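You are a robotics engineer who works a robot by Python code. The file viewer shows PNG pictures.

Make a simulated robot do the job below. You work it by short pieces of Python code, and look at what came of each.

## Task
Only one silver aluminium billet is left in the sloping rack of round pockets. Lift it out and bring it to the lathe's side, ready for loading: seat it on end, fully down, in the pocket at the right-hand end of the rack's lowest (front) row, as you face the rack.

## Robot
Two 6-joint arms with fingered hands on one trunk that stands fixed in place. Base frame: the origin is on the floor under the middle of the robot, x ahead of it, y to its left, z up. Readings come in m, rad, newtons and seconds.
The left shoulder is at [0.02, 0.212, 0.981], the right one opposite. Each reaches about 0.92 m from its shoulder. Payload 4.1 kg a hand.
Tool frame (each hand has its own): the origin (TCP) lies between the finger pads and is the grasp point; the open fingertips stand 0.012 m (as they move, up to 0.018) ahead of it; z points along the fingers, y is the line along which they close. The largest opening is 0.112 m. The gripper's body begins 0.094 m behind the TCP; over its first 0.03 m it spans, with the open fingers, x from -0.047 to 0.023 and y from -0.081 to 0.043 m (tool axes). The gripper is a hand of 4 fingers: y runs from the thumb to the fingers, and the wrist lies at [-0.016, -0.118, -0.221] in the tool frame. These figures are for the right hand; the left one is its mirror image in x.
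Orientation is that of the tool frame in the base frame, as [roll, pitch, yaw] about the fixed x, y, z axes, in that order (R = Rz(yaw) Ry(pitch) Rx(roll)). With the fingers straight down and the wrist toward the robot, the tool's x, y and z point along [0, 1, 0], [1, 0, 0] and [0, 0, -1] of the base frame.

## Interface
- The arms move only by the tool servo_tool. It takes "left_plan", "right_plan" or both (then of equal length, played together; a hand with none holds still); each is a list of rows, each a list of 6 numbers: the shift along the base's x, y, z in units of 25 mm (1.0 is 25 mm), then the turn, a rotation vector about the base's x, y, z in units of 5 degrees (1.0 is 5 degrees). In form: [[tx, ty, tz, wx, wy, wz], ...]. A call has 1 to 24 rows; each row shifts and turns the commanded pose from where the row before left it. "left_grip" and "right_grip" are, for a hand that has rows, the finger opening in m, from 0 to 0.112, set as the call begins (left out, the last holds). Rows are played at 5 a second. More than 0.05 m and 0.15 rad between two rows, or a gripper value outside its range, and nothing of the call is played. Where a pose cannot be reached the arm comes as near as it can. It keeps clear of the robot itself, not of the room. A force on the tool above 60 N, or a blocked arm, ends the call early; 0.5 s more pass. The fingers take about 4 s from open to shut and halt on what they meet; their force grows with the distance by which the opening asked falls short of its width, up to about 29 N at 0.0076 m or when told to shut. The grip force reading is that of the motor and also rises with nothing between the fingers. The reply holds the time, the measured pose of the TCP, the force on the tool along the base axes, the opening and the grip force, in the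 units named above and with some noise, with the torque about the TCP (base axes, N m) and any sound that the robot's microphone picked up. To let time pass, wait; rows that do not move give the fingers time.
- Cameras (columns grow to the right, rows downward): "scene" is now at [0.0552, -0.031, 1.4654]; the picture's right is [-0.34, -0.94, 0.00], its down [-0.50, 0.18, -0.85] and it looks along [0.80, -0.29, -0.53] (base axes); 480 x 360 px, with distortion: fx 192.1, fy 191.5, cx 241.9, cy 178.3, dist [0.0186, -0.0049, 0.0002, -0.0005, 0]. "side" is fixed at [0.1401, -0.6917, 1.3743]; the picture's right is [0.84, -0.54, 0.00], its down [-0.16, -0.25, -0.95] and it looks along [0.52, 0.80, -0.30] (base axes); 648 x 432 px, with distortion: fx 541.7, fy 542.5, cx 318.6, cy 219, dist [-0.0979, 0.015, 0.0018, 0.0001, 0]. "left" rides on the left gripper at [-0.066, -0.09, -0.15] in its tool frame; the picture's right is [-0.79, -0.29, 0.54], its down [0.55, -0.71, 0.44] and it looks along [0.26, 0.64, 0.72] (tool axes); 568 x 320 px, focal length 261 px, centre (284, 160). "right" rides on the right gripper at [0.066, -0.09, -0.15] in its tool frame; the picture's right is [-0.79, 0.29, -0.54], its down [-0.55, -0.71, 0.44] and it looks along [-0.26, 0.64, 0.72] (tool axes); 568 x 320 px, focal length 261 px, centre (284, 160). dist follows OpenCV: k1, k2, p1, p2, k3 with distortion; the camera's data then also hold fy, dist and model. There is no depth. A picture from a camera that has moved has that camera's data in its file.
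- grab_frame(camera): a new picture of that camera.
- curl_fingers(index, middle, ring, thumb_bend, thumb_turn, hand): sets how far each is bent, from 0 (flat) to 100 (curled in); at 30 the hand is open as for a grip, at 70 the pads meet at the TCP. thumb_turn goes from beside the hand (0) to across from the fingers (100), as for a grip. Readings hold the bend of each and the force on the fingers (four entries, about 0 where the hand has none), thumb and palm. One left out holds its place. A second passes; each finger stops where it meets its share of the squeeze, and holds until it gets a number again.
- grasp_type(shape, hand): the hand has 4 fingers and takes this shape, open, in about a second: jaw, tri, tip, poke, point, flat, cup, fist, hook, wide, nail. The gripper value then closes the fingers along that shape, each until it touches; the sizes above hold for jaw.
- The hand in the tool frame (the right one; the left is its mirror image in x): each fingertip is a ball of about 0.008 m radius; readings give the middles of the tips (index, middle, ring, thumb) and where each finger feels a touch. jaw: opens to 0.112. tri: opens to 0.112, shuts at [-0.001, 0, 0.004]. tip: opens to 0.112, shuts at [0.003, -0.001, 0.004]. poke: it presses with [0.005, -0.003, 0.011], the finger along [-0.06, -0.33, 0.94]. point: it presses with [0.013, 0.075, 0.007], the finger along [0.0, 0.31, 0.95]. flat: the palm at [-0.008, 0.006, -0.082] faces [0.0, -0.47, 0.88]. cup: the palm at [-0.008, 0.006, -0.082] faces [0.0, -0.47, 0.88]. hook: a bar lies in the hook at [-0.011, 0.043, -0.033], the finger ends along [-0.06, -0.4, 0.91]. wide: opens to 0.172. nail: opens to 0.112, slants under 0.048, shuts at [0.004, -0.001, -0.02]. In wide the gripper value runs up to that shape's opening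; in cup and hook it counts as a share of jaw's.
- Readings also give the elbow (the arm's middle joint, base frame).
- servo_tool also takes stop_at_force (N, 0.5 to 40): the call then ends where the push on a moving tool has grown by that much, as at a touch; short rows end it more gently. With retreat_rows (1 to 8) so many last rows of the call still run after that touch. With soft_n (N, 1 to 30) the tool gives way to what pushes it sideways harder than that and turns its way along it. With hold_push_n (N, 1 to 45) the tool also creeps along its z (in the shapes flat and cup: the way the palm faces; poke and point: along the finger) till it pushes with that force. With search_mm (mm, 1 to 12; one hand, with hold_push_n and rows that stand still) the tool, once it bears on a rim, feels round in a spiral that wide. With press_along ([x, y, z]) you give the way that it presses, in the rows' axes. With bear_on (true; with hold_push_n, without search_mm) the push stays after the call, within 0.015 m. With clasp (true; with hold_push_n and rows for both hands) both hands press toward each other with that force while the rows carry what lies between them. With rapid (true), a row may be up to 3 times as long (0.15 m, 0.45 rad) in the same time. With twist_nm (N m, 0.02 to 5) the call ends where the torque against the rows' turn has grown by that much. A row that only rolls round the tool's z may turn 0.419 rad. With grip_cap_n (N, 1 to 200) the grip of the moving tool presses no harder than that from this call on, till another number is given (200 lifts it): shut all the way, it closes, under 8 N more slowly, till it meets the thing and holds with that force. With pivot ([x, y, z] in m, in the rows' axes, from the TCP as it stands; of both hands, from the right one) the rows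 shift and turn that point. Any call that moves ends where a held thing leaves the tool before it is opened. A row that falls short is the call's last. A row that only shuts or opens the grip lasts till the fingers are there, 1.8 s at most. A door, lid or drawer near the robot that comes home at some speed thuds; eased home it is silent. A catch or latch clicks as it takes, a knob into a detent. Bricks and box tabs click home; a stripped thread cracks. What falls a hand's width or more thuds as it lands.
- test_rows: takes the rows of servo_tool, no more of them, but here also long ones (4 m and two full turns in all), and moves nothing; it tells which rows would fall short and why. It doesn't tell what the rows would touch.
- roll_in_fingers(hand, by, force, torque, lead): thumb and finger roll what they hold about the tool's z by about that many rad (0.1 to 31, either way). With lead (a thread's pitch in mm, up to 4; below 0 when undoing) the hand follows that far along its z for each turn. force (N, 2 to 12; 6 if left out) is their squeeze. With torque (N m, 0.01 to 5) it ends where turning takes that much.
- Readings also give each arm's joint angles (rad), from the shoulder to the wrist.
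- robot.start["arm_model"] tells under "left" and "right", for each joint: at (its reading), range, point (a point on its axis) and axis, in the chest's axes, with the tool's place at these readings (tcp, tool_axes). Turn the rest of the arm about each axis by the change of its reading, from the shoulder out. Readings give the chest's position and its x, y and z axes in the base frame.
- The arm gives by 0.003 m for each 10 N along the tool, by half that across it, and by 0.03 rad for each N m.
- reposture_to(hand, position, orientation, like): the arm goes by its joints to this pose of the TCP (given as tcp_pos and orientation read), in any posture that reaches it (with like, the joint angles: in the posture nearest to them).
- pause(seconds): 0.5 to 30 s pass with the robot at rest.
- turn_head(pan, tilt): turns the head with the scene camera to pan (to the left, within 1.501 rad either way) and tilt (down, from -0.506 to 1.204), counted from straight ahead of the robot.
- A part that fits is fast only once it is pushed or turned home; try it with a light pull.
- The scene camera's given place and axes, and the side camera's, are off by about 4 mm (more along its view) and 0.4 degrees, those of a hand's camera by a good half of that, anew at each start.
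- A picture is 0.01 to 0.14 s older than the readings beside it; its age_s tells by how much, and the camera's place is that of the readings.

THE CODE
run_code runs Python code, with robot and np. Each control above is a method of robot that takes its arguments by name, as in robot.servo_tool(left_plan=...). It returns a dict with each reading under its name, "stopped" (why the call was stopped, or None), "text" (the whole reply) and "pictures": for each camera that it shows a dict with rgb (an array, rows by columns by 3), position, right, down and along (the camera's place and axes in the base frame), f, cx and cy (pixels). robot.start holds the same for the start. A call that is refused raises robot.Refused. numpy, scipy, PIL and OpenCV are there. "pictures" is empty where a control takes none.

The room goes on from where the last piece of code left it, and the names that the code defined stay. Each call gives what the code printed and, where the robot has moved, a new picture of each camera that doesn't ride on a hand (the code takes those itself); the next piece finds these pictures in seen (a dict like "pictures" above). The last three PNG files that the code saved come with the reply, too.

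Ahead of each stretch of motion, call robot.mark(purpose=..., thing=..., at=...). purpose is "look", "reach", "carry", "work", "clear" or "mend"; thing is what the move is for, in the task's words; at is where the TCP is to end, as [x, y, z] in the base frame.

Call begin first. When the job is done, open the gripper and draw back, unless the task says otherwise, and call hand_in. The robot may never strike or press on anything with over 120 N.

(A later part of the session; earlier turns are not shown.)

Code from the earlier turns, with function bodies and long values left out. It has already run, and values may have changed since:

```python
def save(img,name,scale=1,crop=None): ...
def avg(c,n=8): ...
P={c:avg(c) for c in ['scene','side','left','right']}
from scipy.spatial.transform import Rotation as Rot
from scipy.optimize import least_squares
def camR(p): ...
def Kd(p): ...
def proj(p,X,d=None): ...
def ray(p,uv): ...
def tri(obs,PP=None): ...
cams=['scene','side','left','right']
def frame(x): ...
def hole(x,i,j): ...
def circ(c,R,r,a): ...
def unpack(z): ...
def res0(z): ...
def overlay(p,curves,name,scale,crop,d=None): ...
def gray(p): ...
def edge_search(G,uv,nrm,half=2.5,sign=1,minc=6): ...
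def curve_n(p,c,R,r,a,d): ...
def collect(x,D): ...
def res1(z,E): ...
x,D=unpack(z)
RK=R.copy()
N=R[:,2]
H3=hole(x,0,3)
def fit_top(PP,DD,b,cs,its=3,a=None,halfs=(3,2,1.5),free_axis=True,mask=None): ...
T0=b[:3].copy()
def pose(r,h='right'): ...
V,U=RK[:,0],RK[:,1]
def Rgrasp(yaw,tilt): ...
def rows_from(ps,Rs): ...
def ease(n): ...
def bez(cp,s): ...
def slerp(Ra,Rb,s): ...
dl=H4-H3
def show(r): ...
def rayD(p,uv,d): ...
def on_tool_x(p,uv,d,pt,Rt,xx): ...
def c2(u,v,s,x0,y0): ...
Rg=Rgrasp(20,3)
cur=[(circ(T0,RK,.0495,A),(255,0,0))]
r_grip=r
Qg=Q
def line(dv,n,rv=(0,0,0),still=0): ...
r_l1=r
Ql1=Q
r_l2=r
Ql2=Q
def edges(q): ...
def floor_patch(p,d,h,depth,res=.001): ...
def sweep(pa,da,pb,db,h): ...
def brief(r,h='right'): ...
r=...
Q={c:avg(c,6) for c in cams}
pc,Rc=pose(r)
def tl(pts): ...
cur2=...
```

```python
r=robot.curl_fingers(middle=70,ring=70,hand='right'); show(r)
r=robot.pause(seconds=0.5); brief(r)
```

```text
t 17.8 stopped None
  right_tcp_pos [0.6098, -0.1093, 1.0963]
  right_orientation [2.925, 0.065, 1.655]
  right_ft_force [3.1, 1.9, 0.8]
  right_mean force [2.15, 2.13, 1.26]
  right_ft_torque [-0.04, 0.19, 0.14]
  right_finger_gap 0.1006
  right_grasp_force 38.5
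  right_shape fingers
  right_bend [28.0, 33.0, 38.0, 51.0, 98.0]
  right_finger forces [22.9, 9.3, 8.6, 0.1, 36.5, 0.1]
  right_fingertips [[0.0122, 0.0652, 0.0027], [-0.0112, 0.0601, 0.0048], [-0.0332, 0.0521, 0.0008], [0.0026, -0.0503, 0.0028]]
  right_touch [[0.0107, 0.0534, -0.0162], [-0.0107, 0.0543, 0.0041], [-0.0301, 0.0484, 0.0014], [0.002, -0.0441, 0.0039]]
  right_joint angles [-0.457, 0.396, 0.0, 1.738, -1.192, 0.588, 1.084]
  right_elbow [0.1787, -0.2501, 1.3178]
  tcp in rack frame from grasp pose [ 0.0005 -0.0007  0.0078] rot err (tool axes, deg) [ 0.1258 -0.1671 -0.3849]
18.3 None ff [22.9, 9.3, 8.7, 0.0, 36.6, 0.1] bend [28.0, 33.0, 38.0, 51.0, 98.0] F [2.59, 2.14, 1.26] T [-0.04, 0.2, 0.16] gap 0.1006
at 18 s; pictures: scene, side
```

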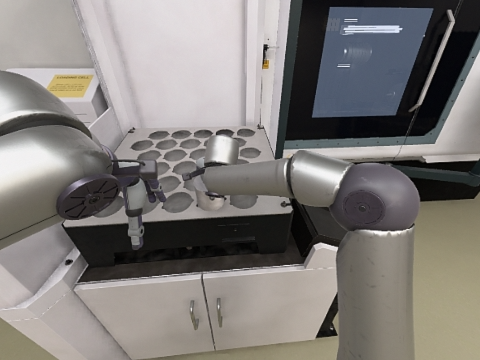

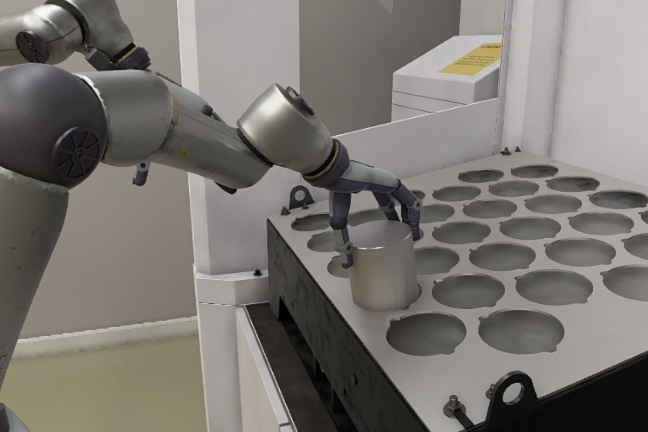

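```python
from scipy.optimize import linprog
# billet pose from the pictures: top circle + side silhouettes
def cyl_R(b): return Rot.from_rotvec(RK@np.r_[b[3:5],0]).as_matrix()@RK
def sil(p,b,ts,rad=.05):
    Rb=cyl_R(b); o=Rb.T@(np.array(p['position'])-b[:3]); d=np.hypot(o[0],o[1]); a0=np.arctan2(o[1],o[0]); da=np.arccos(rad/d)
    return [b[:3]+rad*(np.cos(a)*Rb[:,0]+np.sin(a)*Rb[:,1])-np.outer(ts,Rb[:,2]) for a in (a0-da,a0+da)]
def fit_cyl(PP,b,cs=('side','left','right'),halfs=(4,2.5,1.5,1.5),tmax=.09,DD=None,bottom=False):
    DD=DD or D; a=np.linspace(0,2*np.pi,60,endpoint=False); ts=np.linspace(.008,tmax,24); b=np.array(b[:5],float)
    def pts(c,b):
        s=sil(PP[c],b,ts); return np.vstack([circ(b[:3],cyl_R(b),.0495,a),s[0],s[1]])
    for hf in halfs:
        E=[]
        for c in cs:
            p=PP[c]; uv,n=curve_n(p,b[:3],cyl_R(b),.0495,a,DD[c]); UV=[uv];NN=[n]
            for s in sil(p,b,ts):
                u=proj(p,s,DD[c]); t=u[-1]-u[0]; t/=np.linalg.norm(t); UV.append(u);NN.append(np.tile([t[1],-t[0]],(len(u),1)))
            UV=np.vstack(UV);NN=np.vstack(NN); es=edge_search(p['f32'],UV,NN,half=hf*(2 if c=='right' else 1),sign=0,minc=2.5)
            ok=[k for k,e in enumerate(es) if e is not None]
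            if ok: E.append((c,ok,np.array([es[k] for k in ok]),NN[ok]))
        rs=lambda b: np.concatenate([((proj(PP[c],pts(c,b)[ok],DD[c])-e)*n).sum(1)/(1.5 if c=='right' else .4) for c,ok,e,n in E])
        b=least_squares(rs,b,loss='cauchy',x_scale='jac').x
    return b
b0=fit_cyl(P,np.r_[T0,0,0],cs=('side','left')); print('start',RK.T@(b0[:3]-H3),np.degrees(b0[3:]))
Q={c:avg(c,4) for c in cams}; pc,Rc=pose(r)
for nme,q,rr in [('grip',Qg,r_grip),('l1',Ql1,r_l1),('l2',Ql2,r_l2),('now',Q,r)]:
    bb=fit_cyl(q,b0,cs=('side','left')); pp,RR=pose(rr); br=fit_cyl(q,bb,cs=('right',))
    print(nme,RK.T@(bb[:3]-H3),np.degrees(bb[3:]),'in tool',RR.T@(bb[:3]-pp),'hand cam only',RR.T@(br[:3]-pp),np.degrees(br[3:]))
def capacity(mu,cx,Nf,wr=None,wedge=21,tilt=2.5,thx=.002,df=.017):
    # billet frame: x,y as the tool's, z down; origin at top centre
    rho=.0555; out=[]
    cs=[]
    for xx,sg,z,w in [(.012,1,0.,wedge),(-.011,1,df+.004,0),(-.033,1,df+.001,0),(thx,-1,df+.004+.1*np.radians(tilt),0)]:
        s=(xx-cx)/rho; rad=np.array([s,sg*np.sqrt(1-s*s),0]); w=np.radians(w)
        n=-rad*np.cos(w)+np.array([0,0,1.])*np.sin(w); cs.append((rad*.05+[0,0,z],n))
    K=24; cols=[]
    for p_,n in cs:
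        t1=np.cross(n,[0,0,1.]);t1/=np.linalg.norm(t1);t2=np.cross(n,t1)
        for k in range(K):
            f=n+mu*(np.cos(2*np.pi*k/K)*t1+np.sin(2*np.pi*k/K)*t2); cols.append(np.r_[f,np.cross(p_,f)])
    if wr is None:
        g=np.array([.06,-.166,.984]); wr=np.r_[g,np.cross([0,0,.06],g)]
    Aeq=np.c_[np.array(cols).T,wr]; beq=list(np.zeros(6))
    for i in range(3):
        row=np.zeros(4*K+1);row[i*K:(i+1)*K]=1;Aeq=np.vstack([Aeq,row]);beq.append(Nf[i])
    s=linprog(np.r_[np.zeros(4*K),-1],A_eq=Aeq,b_eq=beq)
    return (round(s.x[-1],1),round(s.x[3*K:4*K].sum(),1)) if s.success else None
g=np.array([.07,-.03,1.]); wr=np.r_[g,np.cross([.008,-.004,.017],g)]
for mu in (.45,.5,.55,.6,.65,.7):
    print(mu,'slip case',capacity(mu,-.008,[22,9.4,2.4],wr),'now',capacity(mu,-.008,[22,9.3,8.7]),'centred',[capacity(mu,c,[25,9.3,8.7],thx=0) for c in (-.004,-.001,.002,.005)])
```

```text
start [-0.0011 -0.0002  0.0993] [ 0.1265 -0.4326]
grip [-0.0014 -0.0006  0.0997] [ 0.3782 -0.7426] in tool [-0.0058  0.0058 -0.0235] hand cam only [-0.0063  0.0093 -0.021 ] [ 0.0701 -2.0474]
l1 [-0.0039 -0.0024  0.1005] [ 1.3229 -0.9421] in tool [-0.0072  0.0042 -0.0191] hand cam only [-0.0067  0.0071 -0.0159] [ 1.174  -3.1524]
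l2 [-0.0058 -0.0025  0.1011] [ 1.2234 -2.3407] in tool [-0.0076  0.002  -0.0189] hand cam only [-0.0087  0.0055 -0.016 ] [ 1.3924 -3.485 ]
now [-0.0022  0.001   0.099 ] [ 0.6221 -0.5331] in tool [-0.0049  0.0055 -0.017 ] hand cam only [-0.008   0.0077 -0.013 ] [ 0.6975 -3.5321]
0.45 slip case (np.float64(14.5), np.float64(35.9)) now (np.float64(19.4), np.float64(44.4)) centred [(np.float64(23.4), np.float64(49.1)), (np.float64(27.3), np.float64(49.4)), (np.float64(29.9), np.float64(47.9)), (np.float64(25.5), np.float64(48.2))]
0.5 slip case (np.float64(18.6), np.float64(36.6)) now (np.float64(21.6), np.float64(45.4)) centred [(np.float64(26.1), np.float64(50.1)), (np.float64(30.7), np.float64(50.6)), (np.float64(33.7), np.float64(49.0)), (np.float64(29.0), np.float64(49.2))]
0.55 slip case (np.float64(22.8), np.float64(37.4)) now (np.float64(23.8), np.float64(46.4)) centred [(np.float64(28.8), np.float64(51.1)), (np.float64(34.1), np.float64(51.9)), (np.float64(37.5), np.float64(50.1)), (np.float64(32.4), np.float64(50.1))]
0.6 slip case (np.float64(27.1), np.float64(38.1)) now (np.float64(25.9), np.float64(47.6)) centred [(np.float64(31.5), np.float64(52.2)), (np.float64(37.4), np.float64(53.2)), (np.float64(41.3), np.float64(51.2)), (np.float64(35.9), np.float64(51.0))]
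0.65 slip case (np.float64(31.4), np.float64(38.8)) now (np.float64(28.0), np.float64(48.7)) centred [(np.float64(34.2), np.float64(53.2)), (np.float64(40.8), np.float64(54.4)), (np.float64(45.2), np.float64(52.4)), (np.float64(39.3), np.float64(51.8))]
0.7 slip case (np.float64(35.7), np.float64(39.5)) now (np.float64(30.1), np.float64(49.9)) centred [(np.float64(36.9), np.float64(54.2)), (np.float64(44.2), np.float64(55.7)), (np.float64(49.0), np.float64(53.5)), (np.float64(42.8), np.float64(52.7))]
at 18 s; pictures: none, as the robot has not moved
```

```python
for c in (-.006,-.004,-.002,0,.001,.002,.003,.005): print(c,capacity(.52,c,[21,9.3,8.7],thx=0,df=.02))
pc,Rc=pose(r); dv=-Rg[:,0]*.0065-N*.003
robot.mark(purpose='mend',thing='silver aluminium billet',at=[float(v) for v in pc+dv])
r=robot.servo_tool(right_plan=[[0]*6]*4+line(dv,3),right_grip=0.135); show(r)
Q={c:avg(c,4) for c in cams}
def billet(q,rr,b=None):
    bb=fit_cyl(q,b0 if b is None else b,cs=('side','left')); pp,RR=pose(rr); br=fit_cyl(q,bb,cs=('right',))
    print('rack',RK.T@(bb[:3]-H3),np.degrees(bb[3:]),'in tool',RR.T@(bb[:3]-pp),'hand cam only',RR.T@(br[:3]-pp),np.degrees(br[3:])); return bb
bb=billet(Q,r)
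```

```text
-0.006 (np.float64(26.0), np.float64(46.0))
-0.004 (np.float64(28.3), np.float64(46.4))
-0.002 (np.float64(30.9), np.float64(46.3))
0 (np.float64(33.6), np.float64(45.9))
0.001 (np.float64(34.1), np.float64(45.4))
0.002 (np.float64(33.7), np.float64(44.5))
0.003 (np.float64(31.9), np.float64(45.0))
0.005 (np.float64(28.5), np.float64(45.2))
t 21.1 stopped None
  right_tcp_pos [0.6096, -0.1172, 1.0917]
  right_orientation [2.922, 0.061, 1.647]
  right_ft_force [0.6, 0.3, -1.0]
  right_ft_torque [0.0, 0.02, -0.03]
  right_finger_gap 0.1367
  right_grasp_force 0.0
  right_shape wide
  right_bend [25.0, 24.0, 24.0, 0.0, 100.0]
  right_finger forces [0.1, 0.0, 0.1, 0.0, 0.0, 0.0]
  right_fingertips [[0.0124, 0.0743, -0.0044], [-0.0109, 0.0758, -0.0039], [-0.0343, 0.0744, -0.0073], [0.0004, -0.0745, -0.0042]]
  right_joint angles [-0.438, 0.391, 0.0, 1.756, -1.218, 0.571, 1.105]
  right_elbow [0.1798, -0.2526, 1.3176]
  tcp in rack frame from grasp pose [ 0.0016 -0.0084  0.0029] rot err (tool axes, deg) [-0.0175 -0.0424  0.1112]
rack [-0.0024  0.0017  0.0996] [-0.4095 -0.4576] in tool [ 0.0035  0.0076 -0.0223] hand cam only [ 0.0024  0.0058 -0.0252] [-0.1543 -0.4328]
at 21 s; pictures: scene, side
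```

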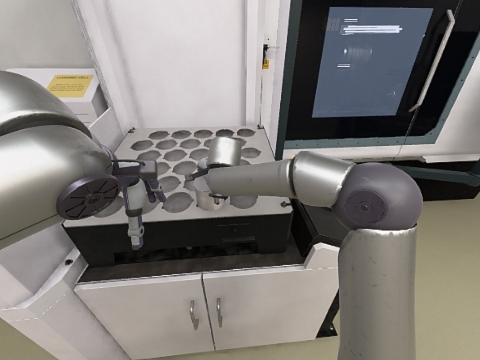

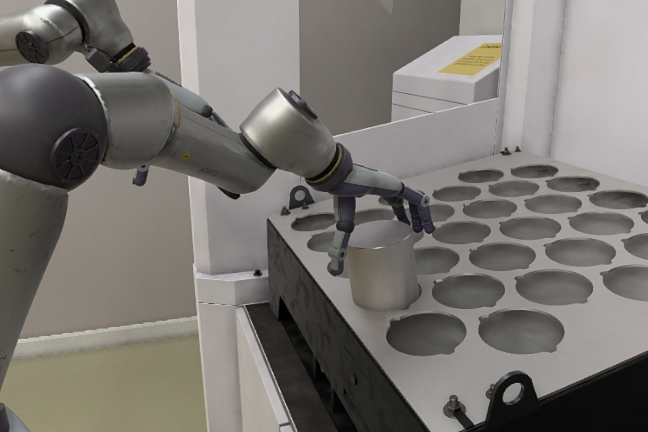

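```python
r_open2=r; b_open2=bb
r=robot.servo_tool(right_plan=[[0]*6],right_grip=0.0); show(r)
if r['right_finger forces'][4]<28:
    r=robot.pause(seconds=0.6); brief(r)
r=robot.curl_fingers(middle=70,ring=70,hand='right'); show(r)
Q={c:avg(c,4) for c in cams}; bb=billet(Q,r); edges(Q)
overlay(Q['side'],cur,'side.png',7,(290,140,470,320),D['side'])
```

```text
t 23.8 stopped None
  right_tcp_pos [0.61, -0.1157, 1.0924]
  right_orientation [2.925, 0.059, 1.648]
  right_ft_force [-1.9, 1.0, 1.0]
  right_mean force [0.1, 0.33, 0.23]
  right_ft_torque [-0.02, 0.06, -0.03]
  right_finger_gap 0.0968
  right_grasp_force 28.8
  right_shape wide
  right_bend [30.0, 33.0, 38.0, 42.0, 99.0]
  right_finger forces [19.5, 9.1, 0.1, 0.0, 28.8, 0.0]
  right_fingertips [[0.0118, 0.0657, 0.0021], [-0.0104, 0.0589, 0.0043], [-0.0335, 0.0525, 0.0008], [-0.0003, -0.05, 0.0028]]
  right_touch [[0.011, 0.0564, -0.0198], [-0.0097, 0.054, 0.0044], None, [0.0008, -0.045, 0.0047]]
  right_joint angles [-0.44, 0.391, 0.0, 1.754, -1.211, 0.576, 1.1]
  right_elbow [0.1798, -0.2526, 1.3176]
  tcp in rack frame from grasp pose [ 0.0017 -0.0069  0.0036] rot err (tool axes, deg) [0.1508 0.082  0.0802]
t 24.8 stopped None
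  right_tcp_pos [0.6111, -0.1163, 1.0923]
  right_orientation [2.922, 0.064, 1.653]
  right_ft_force [2.0, -0.1, 2.0]
  right_mean force [0.78, 0.04, 1.5]
  right_ft_torque [-0.14, -0.07, 0.15]
  right_finger_gap 0.1017
  right_grasp_force 34.2
  right_shape fingers
  right_bend [30.0, 34.0, 41.0, 45.0, 98.0]
  right_finger forces [19.1, 9.3, 7.5, 0.0, 32.5, 0.0]
  right_fingertips [[0.0118, 0.0657, 0.0021], [-0.0109, 0.0586, 0.0037], [-0.0334, 0.0479, 0.002], [-0.0002, -0.0513, 0.004]]
  right_touch [[0.011, 0.0551, -0.0183], [-0.0099, 0.0538, 0.0042], [-0.0291, 0.0441, 0.0016], [0.0012, -0.0444, 0.0038]]
  right_joint angles [-0.438, 0.391, 0.0, 1.756, -1.218, 0.571, 1.1]
  right_elbow [0.1798, -0.2526, 1.3176]
  tcp in rack frame from grasp pose [ 0.0029 -0.0072  0.0033] rot err (tool axes, deg) [-0.0388 -0.1355 -0.2611]
rack [-0.0025  0.0011  0.0991] [ 0.3517 -0.8687] in tool [ 0.0022  0.0057 -0.0215] hand cam only [ 0.0003  0.0037 -0.0233] [ 0.0955 -0.9527]
[282.  133.5] None [247.1 243.6] [385.  219.5] [386.  245.4] [350.2 285. ] [415.4 262. ]
at 25 s; pictures: scene, side, side.png
```

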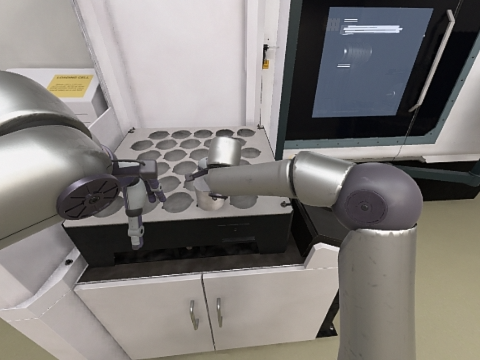

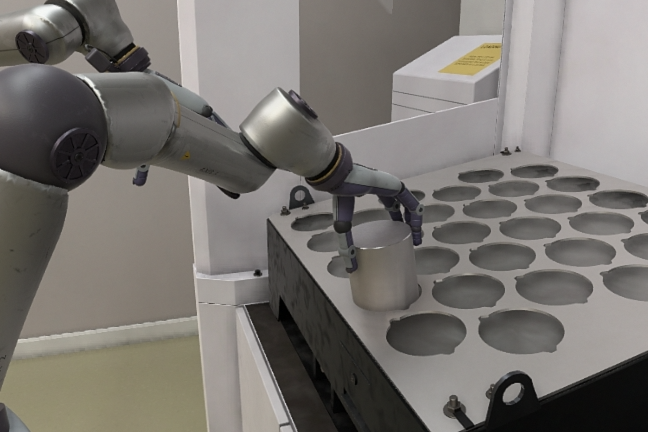

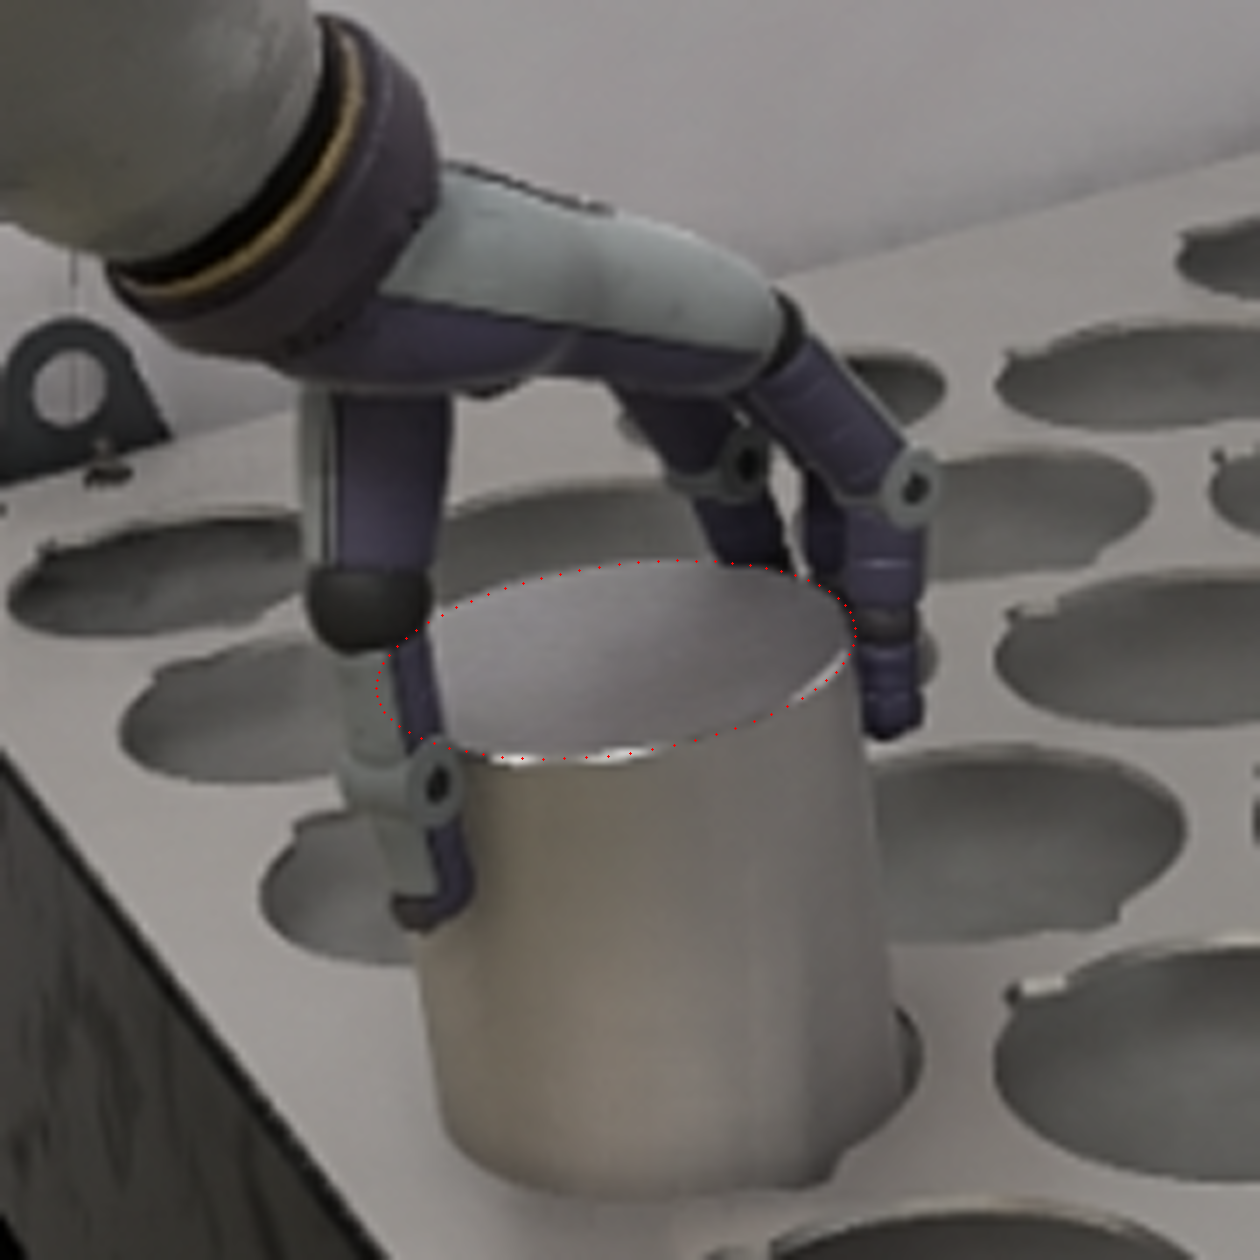

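```python
r=robot.curl_fingers(index=70,middle=70,ring=70,thumb_bend=70,hand='right'); brief(r)
r_g2=r; Qg2={c:avg(c,3) for c in cams}; edges(Qg2)
pg2,Rg2=pose(r)
robot.mark(purpose='carry',thing='silver aluminium billet',at=[float(v) for v in pg2+dl])
r=robot.servo_tool(right_plan=line(N*.025+V*.003,9,rv=-Rg[:,0]*np.radians(1.0))); show(r)
Q={c:avg(c,3) for c in cams}; edges(Q)
overlay(Q['side'],cur,'side.png',7,(290,140,470,320),D['side'])
overlay(Q['right'],cur,'right.png',2,(0,0,568,320),D['right'])
```

```text
25.7 None ff [10.0, 9.0, 8.1, 0.0, 18.7, 0.0] bend [31.0, 35.0, 42.0, 42.0, 98.0] F [5.21, -0.11, 1.88] T [-0.14, -0.04, 0.12] gap 0.1023
[282.  134.5] None [245.3 244.7] [385.  219.5] [386.  245.4] [350.2 285. ] [415.4 262. ]
t 28.0 stopped None
  right_tcp_pos [0.6099, -0.1178, 1.1073]
  right_orientation [2.924, 0.063, 1.653]
  right_ft_force [3.4, -1.8, -15.7]
  right_ft_torque [0.04, 0.08, 0.05]
  right_finger_gap 0.0973
  right_grasp_force 17.5
  right_shape fingers
  right_bend [34.0, 37.0, 46.0, 40.0, 98.0]
  right_finger forces [4.4, 7.6, 5.7, 0.0, 17.4, 0.0]
  right_fingertips [[0.0107, 0.0579, 0.0034], [-0.0113, 0.0536, 0.0056], [-0.0317, 0.0412, 0.0021], [0.0026, -0.0539, 0.0036]]
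  right_touch [[0.0107, 0.0521, -0.0073], [-0.0087, 0.0491, 0.0056], [-0.0279, 0.0381, 0.0018], [0.002, -0.0478, 0.0041]]
  right_joint angles [-0.457, 0.386, 0.0, 1.707, -1.14, 0.606, 1.019]
  right_elbow [0.1752, -0.2566, 1.3213]
  tcp in rack frame from grasp pose [ 0.0048 -0.0089  0.0182] rot err (tool axes, deg) [ 0.0759 -0.0798 -0.2485]
[282.  142.4] [238.4 190. ] [254.4 239.4] [385.  218.5] [386.  243.2] [349.5 285. ] [414.6 262. ]
at 28 s; pictures: scene, side, side.png, right.png
```

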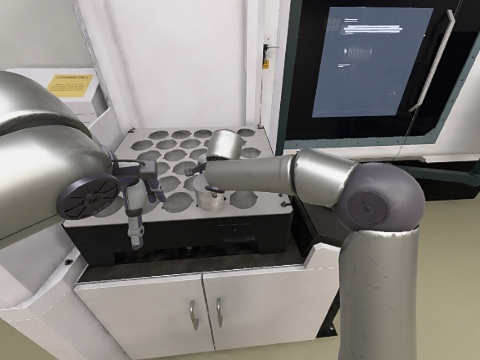

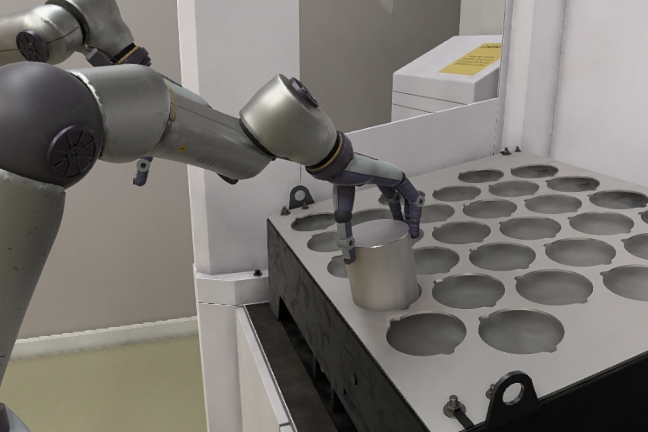

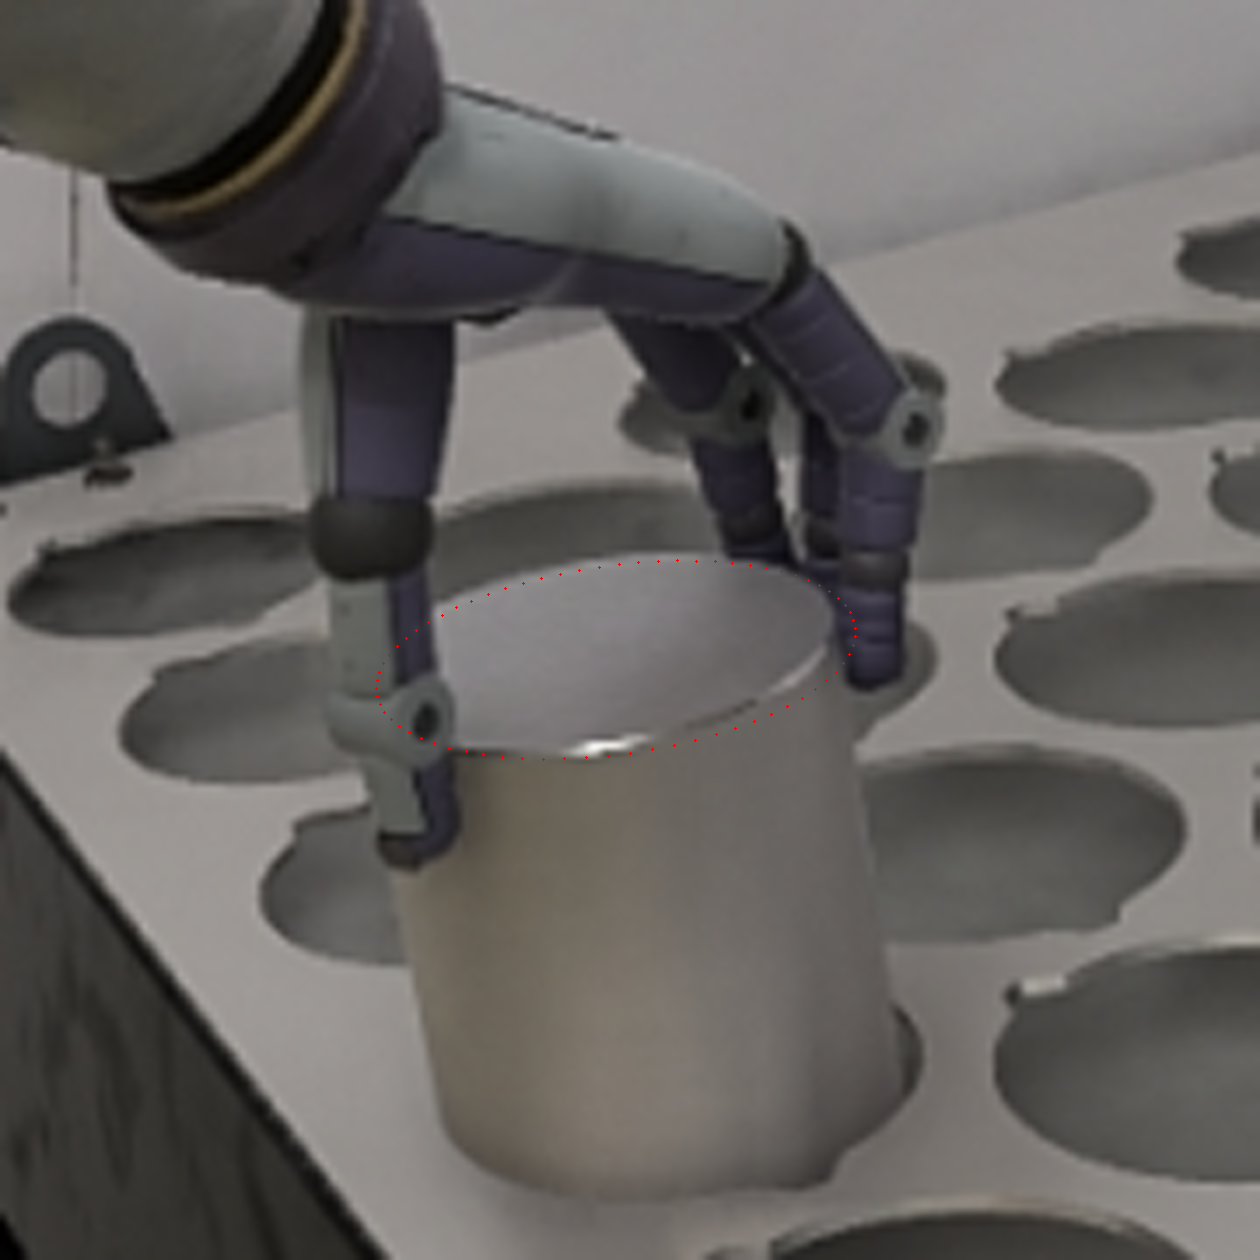

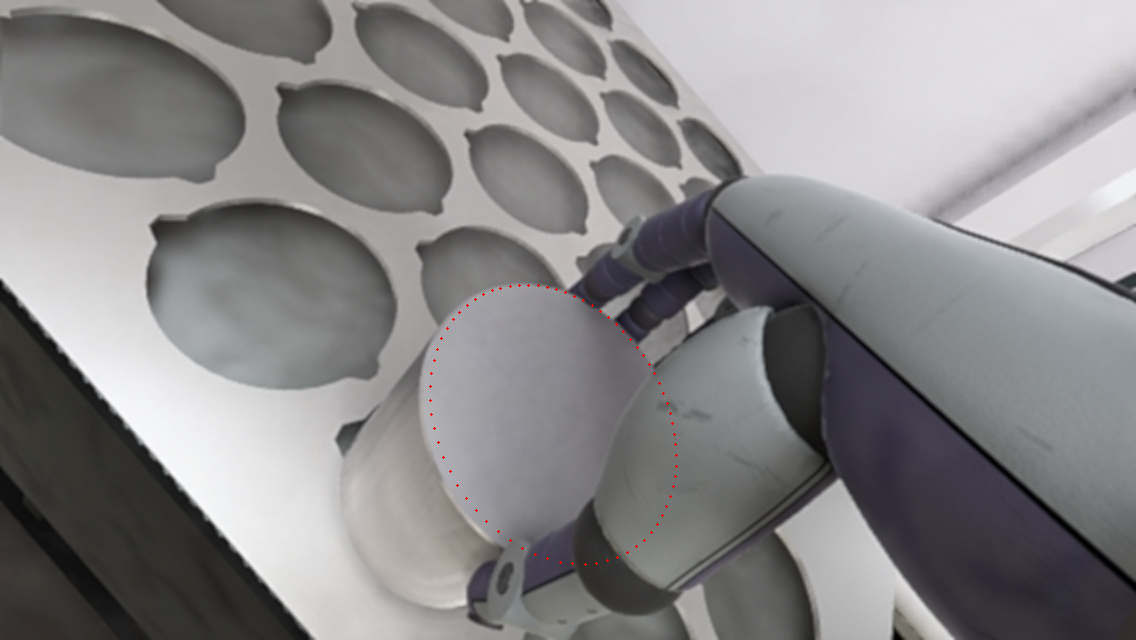

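```python
robot.mark(purpose='mend',thing='silver aluminium billet',at=[float(v) for v in pg2+N*.007])
r=robot.servo_tool(right_plan=line(-N*.010,3)); brief(r)
r=robot.servo_tool(right_plan=[[0]*6]+line(-N*.008-V*.0015+U*.0005,3),right_grip=0.125); show(r)
Q={c:avg(c,3) for c in cams}; b_open3=billet(Q,r); r_open3=r
r=robot.servo_tool(right_plan=[[0]*6],right_grip=0.0); brief(r)
r=robot.pause(seconds=1.0); show(r)
Q={c:avg(c,3) for c in cams}; bb=billet(Q,r); edges(Q)
overlay(Q['side'],cur,'side.png',7,(290,140,470,320),D['side'])
```

```text
28.8 None ff [5.5, 9.3, 7.6, 0.1, 17.2, 0.0] bend [34.0, 36.0, 45.0, 40.0, 98.0] F [4.6, -4.5, -1.2] T [0.09, 0.4, -0.05] gap 0.0977
t 31.0 stopped None
  right_tcp_pos [0.6098, -0.1166, 1.0994]
  right_orientation [2.909, 0.063, 1.654]
  right_ft_force [-0.5, -0.3, 0.2]
  right_ft_torque [0.0, -0.01, 0.01]
  right_finger_gap 0.1258
  right_grasp_force 0.1
  right_shape wide
  right_bend [27.0, 27.0, 26.0, 12.0, 98.0]
  right_finger forces [0.0, 0.0, 0.0, 0.1, 0.0, 0.1]
  right_fingertips [[0.0128, 0.0702, -0.0007], [-0.0108, 0.0703, -0.0001], [-0.0353, 0.0708, -0.0041], [0.0005, -0.0725, -0.0024]]
  right_joint angles [-0.443, 0.382, 0.0, 1.752, -1.22, 0.571, 1.1]
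  right_elbow [0.1754, -0.2575, 1.316]
  tcp in rack frame from grasp pose [ 0.003  -0.0078  0.0105] rot err (tool axes, deg) [-0.7871 -0.0651 -0.3049]
rack [-0.0022  0.0029  0.0996] [-0.3644 -0.3484] in tool [ 0.0043  0.0065 -0.0147] hand cam only [ 0.0016  0.004  -0.0166] [-0.1646 -0.4977]
32.7 None ff [18.2, 9.5, 0.0, 0.0, 28.0, 0.0] bend [30.0, 34.0, 36.0, 35.0, 98.0] F [0.93, 0.36, 1.48] T [0.09, -0.27, -0.06] gap 0.1032
t 33.7 stopped None
  right_tcp_pos [0.6105, -0.1163, 1.1004]
  right_orientation [2.901, 0.059, 1.654]
  right_ft_force [-2.3, 1.2, 2.7]
  right_mean force [-1.74, 0.53, 2.42]
  right_ft_torque [0.1, -0.24, -0.03]
  right_finger_gap 0.1032
  right_grasp_force 29.0
  right_shape wide
  right_bend [30.0, 35.0, 36.0, 35.0, 98.0]
  right_finger forces [18.8, 9.7, 0.0, 0.0, 28.6, 0.1]
  right_fingertips [[0.0125, 0.0632, 0.0029], [-0.0107, 0.057, 0.0043], [-0.0329, 0.0553, -0.0004], [0.0, -0.0523, 0.0049]]
  right_touch [[0.0108, 0.0544, -0.0097], [-0.0099, 0.0529, 0.0037], None, [0.0013, -0.0442, -0.017]]
  right_joint angles [-0.442, 0.379, 0.0, 1.758, -1.234, 0.565, 1.115]
  right_elbow [0.1739, -0.2558, 1.3179]
  tcp in rack frame from grasp pose [ 0.0037 -0.0073  0.0114] rot err (tool axes, deg) [-1.2449  0.1593 -0.2529]
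rack [-0.0025  0.0024  0.0991] [ 0.2467 -0.8372] in tool [ 0.0039  0.0052 -0.0134] hand cam only [ 0.0008  0.0072 -0.0085] [ 0.3288 -2.7652]
[282.  140.2] [246.3 190. ] None [385.  219.4] [386.  245.7] [349.8 285. ] [415.1 262. ]
at 34 s; pictures: scene, side, side.png
```

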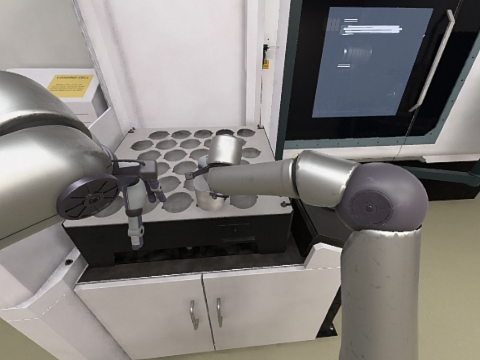

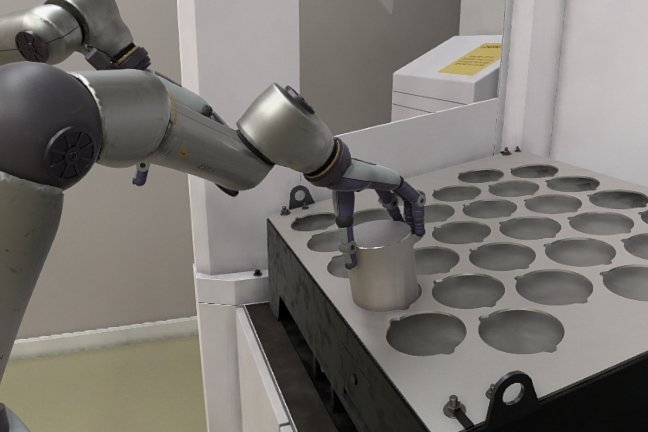

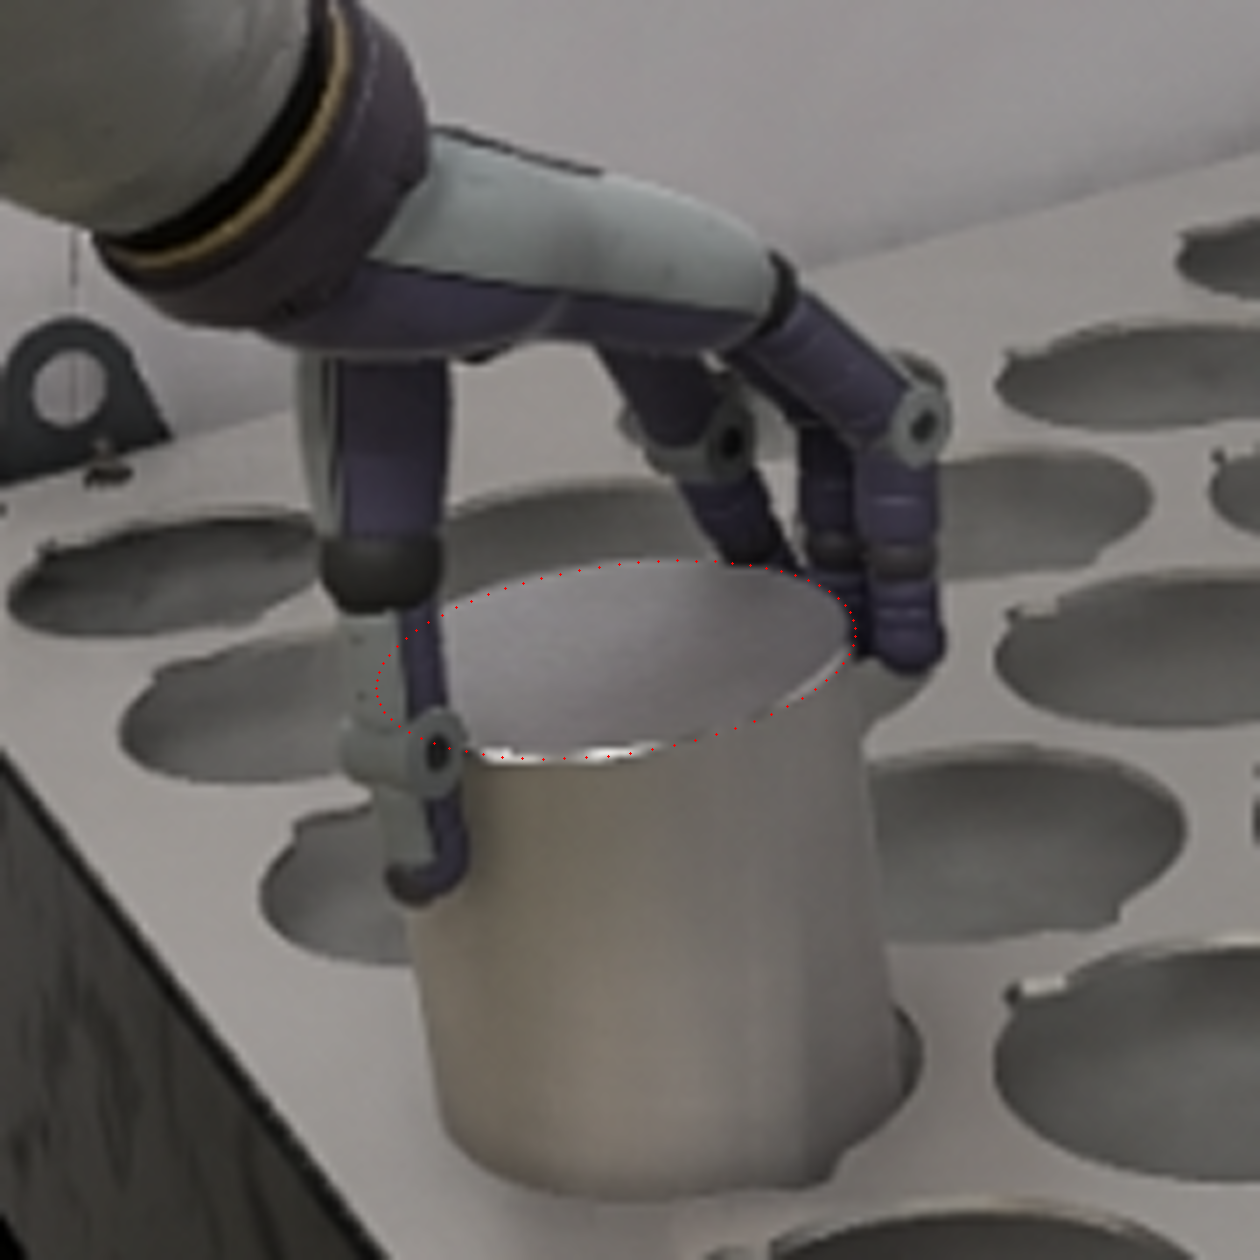

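```python
def lp(mu,cs,Nf,wr,K=32):
    cols=[]
    for p_,n in cs:
        t1=np.cross(n,[0,0,1.]);t1/=np.linalg.norm(t1);t2=np.cross(n,t1)
        for k in range(K):
            f=n+mu*(np.cos(2*np.pi*k/K)*t1+np.sin(2*np.pi*k/K)*t2); cols.append(np.r_[f,np.cross(p_,f)])
    M=len(cs);Aeq=np.c_[np.array(cols).T,wr]; beq=list(np.zeros(6))
    for i in range(len(Nf)):
        row=np.zeros(M*K+1);row[i*K:(i+1)*K]=1;Aeq=np.vstack([Aeq,row]);beq.append(Nf[i])
    s=linprog(np.r_[np.zeros(M*K),-1],A_eq=Aeq,b_eq=beq)
    return (float(round(s.x[-1],1)),float(round(s.x[len(Nf)*K:M*K].sum(),1))) if s.success else None
def ct(xx,sg,z,w,cx,rho=.0555):
    s=(xx-cx)/rho; rad=np.array([s,sg*np.sqrt(1-s*s),0]); w=np.radians(w)
    return rad*.05+[0,0,z],-rad*np.cos(w)+np.array([0,0,1.])*np.sin(w)
g=np.array([.06,-.166,.984]); wrg=np.r_[g,np.cross([0,0,.06],g)]
print('top, now')
for cx in (-.002,0,.002,.004):
    cs=[ct(.012,1,0,21,cx),ct(-.011,1,.014,0,cx),ct(-.033,1,.012,0,cx),ct(.001,-1,0,0,cx),ct(.001,-1,.022,0,cx)]
    print(cx,[lp(.5,cs,nf,wrg) for nf in ([15,8.5,7.5],[12,8,7],[9,8,7])])
print('side')
def cside(a,sg,h):   # frame: x toward the palm, y to the fingers, z down; origin top centre
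    a=np.radians(a); rad=np.array([np.sin(a),sg*np.cos(a),0]); return rad*.05+[0,0,.099-h],-rad
for psi in (0,30,60,90):
    g=np.array([.176*np.cos(np.radians(psi)),-.176*np.sin(np.radians(psi)),.984]); w_=np.r_[g,np.cross([0,0,.06],g)]
    print(psi,[lp(.5,[cside(21,1,.078),cside(-2,1,.055),cside(4,1,.033),cside(at,-1,.066)],[18,9,8],w_) for at in (4,0,-4)])
```

```text
top, now
-0.002 [(24.8, 35.7), (22.4, 31.0), (20.0, 26.8)]
0 [(24.5, 34.6), (21.1, 30.2), (18.2, 26.9)]
0.002 [(22.3, 34.8), (19.0, 30.2), (16.3, 26.7)]
0.004 [(19.9, 34.7), (16.9, 30.2), (14.4, 26.7)]
side
0 [(16.7, 36.5), (18.0, 36.5), (19.3, 36.2)]
30 [(16.8, 37.9), (18.1, 38.0), (19.4, 37.9)]
60 [(18.0, 39.0), (19.6, 39.3), (21.2, 39.3)]
90 [(19.9, 39.6), (21.9, 39.8), (23.8, 40.1)]
at 34 s; pictures: none, as the robot has not moved
```

```python
Tb=H3+RK@np.array([-.0025,.0015,.099])
def two(lean,beta,e=.029,dep=.026):
    Rb=Rot.from_rotvec(N*np.radians(beta)).as_matrix(); u,v=Rb@U,Rb@V; c,s=np.cos(np.radians(lean)),np.sin(np.radians(lean))
    RR=np.c_[c*u+s*N,v,s*u-c*N]; RL=np.c_[c*u-s*N,v,-s*u-c*N]
    return Tb-dep*N-e*u,RR,Tb-dep*N+e*u,RL,u,v
pR0,RR0=pose(r_open3); pL0,RL0=pose(r,'left')
for lean,beta in [(45,5),(45,15),(55,5),(38,5)]:
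    pR,RR,pL,RL,u_,v_=two(lean,beta)
    offs=[0*N,N*.04,N*.04+dl,dl]
    rr=rows_from([pR0,pR]+[pR+o for o in offs]+[pR+dl-RR[:,2]*.1],[RR0]+[RR]*6)
    ll=rows_from([pL0,pL-RL[:,2]*.06]+[pL+o for o in offs]+[pL+dl-RL[:,2]*.1],[RL0]+[RL]*6)
    print(lean,beta,robot.test_rows(right_plan=rr,left_plan=ll)['text'])
# own kinematics, for joint margins and stiffness
AM=robot.start['arm_model']; CH=np.array(robot.start['chest position'])
def fk(h,q):
    m=AM[h]; R_=np.eye(3); t=np.zeros(3); pts=[];axs=[]
    for a,p_,q0,qi in zip(m['axis'],m['point'],m['at'],q):
        a=np.array(a);p_=np.array(p_); pts.append(R_@p_+t+CH); axs.append(R_@a)
        if a@a<.5: continue
        Ri=Rot.from_rotvec(a/np.linalg.norm(a)*(qi-q0)).as_matrix(); t=t+R_@(p_-Ri@p_); R_=R_@Ri
    return R_@np.array(m['tcp'])+t+CH,R_@np.array(m['tool_axes']).T,np.array(pts),np.array(axs)
def ik(h,p_,R_,q0):
    f=lambda q: (lambda o: np.r_[o[0]-p_,.2*Rot.from_matrix(o[1]@R_.T).as_rotvec(),q[2]])(fk(h,q))
    return least_squares(f,q0).x
pR,RR,pL,RL,u_,v_=two(45,8)
for h,p_,R_ in [('right',pR,RR),('left',pL,RL)]:
    q=np.array(r[h+'_joint angles']); print(h,q)
    for o in (0*N,dl): q=ik(h,p_+o,R_,q); print('  ',q,'elbow',fk(h,q)[2][3],'wrist',fk(h,q)[2][5])
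```

```text
45 5 every row is in reach
left fingertips at the last pose, as now bent (base frame): [[0.648, -0.153, 1.173], [0.654, -0.138, 1.157], [0.66, -0.12, 1.144], [0.528, -0.122, 1.144]]
right fingertips at the last pose, as now bent (base frame): [[0.617, -0.327, 1.177], [0.611, -0.342, 1.16], [0.608, -0.36, 1.147], [0.506, -0.314, 1.147]]
45 15 left hand would fall short: row 4, 5, 6 (row 4: the arm can't take that pose from this posture; short by 0.097 m and 0.0 rad; no clear posture reaches the last pose from here; it does with the tool turned by [0.035, 0.175, -0.192] rad about the base axes)
left fingertips at the last pose, as now bent (base frame): [[0.634, -0.141, 1.17], [0.638, -0.125, 1.154], [0.64, -0.107, 1.14], [0.51, -0.131, 1.141]]
right fingertips at the last pose, as now bent (base frame): [[0.633, -0.317, 1.18], [0.63, -0.333, 1.163], [0.63, -0.352, 1.15], [0.522, -0.324, 1.15]]
55 5 every row is in reach
left fingertips at the last pose, as now bent (base frame): [[0.652, -0.141, 1.162], [0.659, -0.129, 1.143], [0.664, -0.114, 1.127], [0.532, -0.111, 1.131]]
right fingertips at the last pose, as now bent (base frame): [[0.617, -0.339, 1.166], [0.612, -0.351, 1.146], [0.61, -0.367, 1.13], [0.506, -0.325, 1.135]]
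38 5 every row is in reach
left fingertips at the last pose, as now bent (base frame): [[0.645, -0.162, 1.18], [0.652, -0.145, 1.166], [0.657, -0.125, 1.155], [0.525, -0.13, 1.152]]
right fingertips at the last pose, as now bent (base frame): [[0.618, -0.317, 1.184], [0.611, -0.333, 1.168], [0.607, -0.353, 1.158], [0.506, -0.305, 1.155]]
right [-0.442  0.379  0.     1.758 -1.234  0.565  1.115]
   [-0.0239  0.3098  0.      1.929  -1.5485 -0.2577  1.8518] elbow [ 0.1692 -0.3261  1.304 ] wrist [ 0.4508 -0.288   1.2155]
   [ 0.3022  0.2317 -0.      1.8916 -1.9069 -0.5405  2.0345] elbow [ 0.1365 -0.3668  1.3003] wrist [ 0.4186 -0.4064  1.2155]
left [-0.929  0.106  0.     1.707 -0.649  1.129  0.791]
   [-0.3703  0.5918 -0.      1.7111 -1.471  -0.2193  1.8936] elbow [0.2428 0.2302 1.2809] wrist [0.5012 0.1031 1.2056]
   [-0.6826  0.7172 -0.      1.5031 -0.3811  0.0462  1.0073] elbow [0.2322 0.1389 1.2802] wrist [ 0.4704 -0.0145  1.2059]
at 34 s; pictures: scene, side
```

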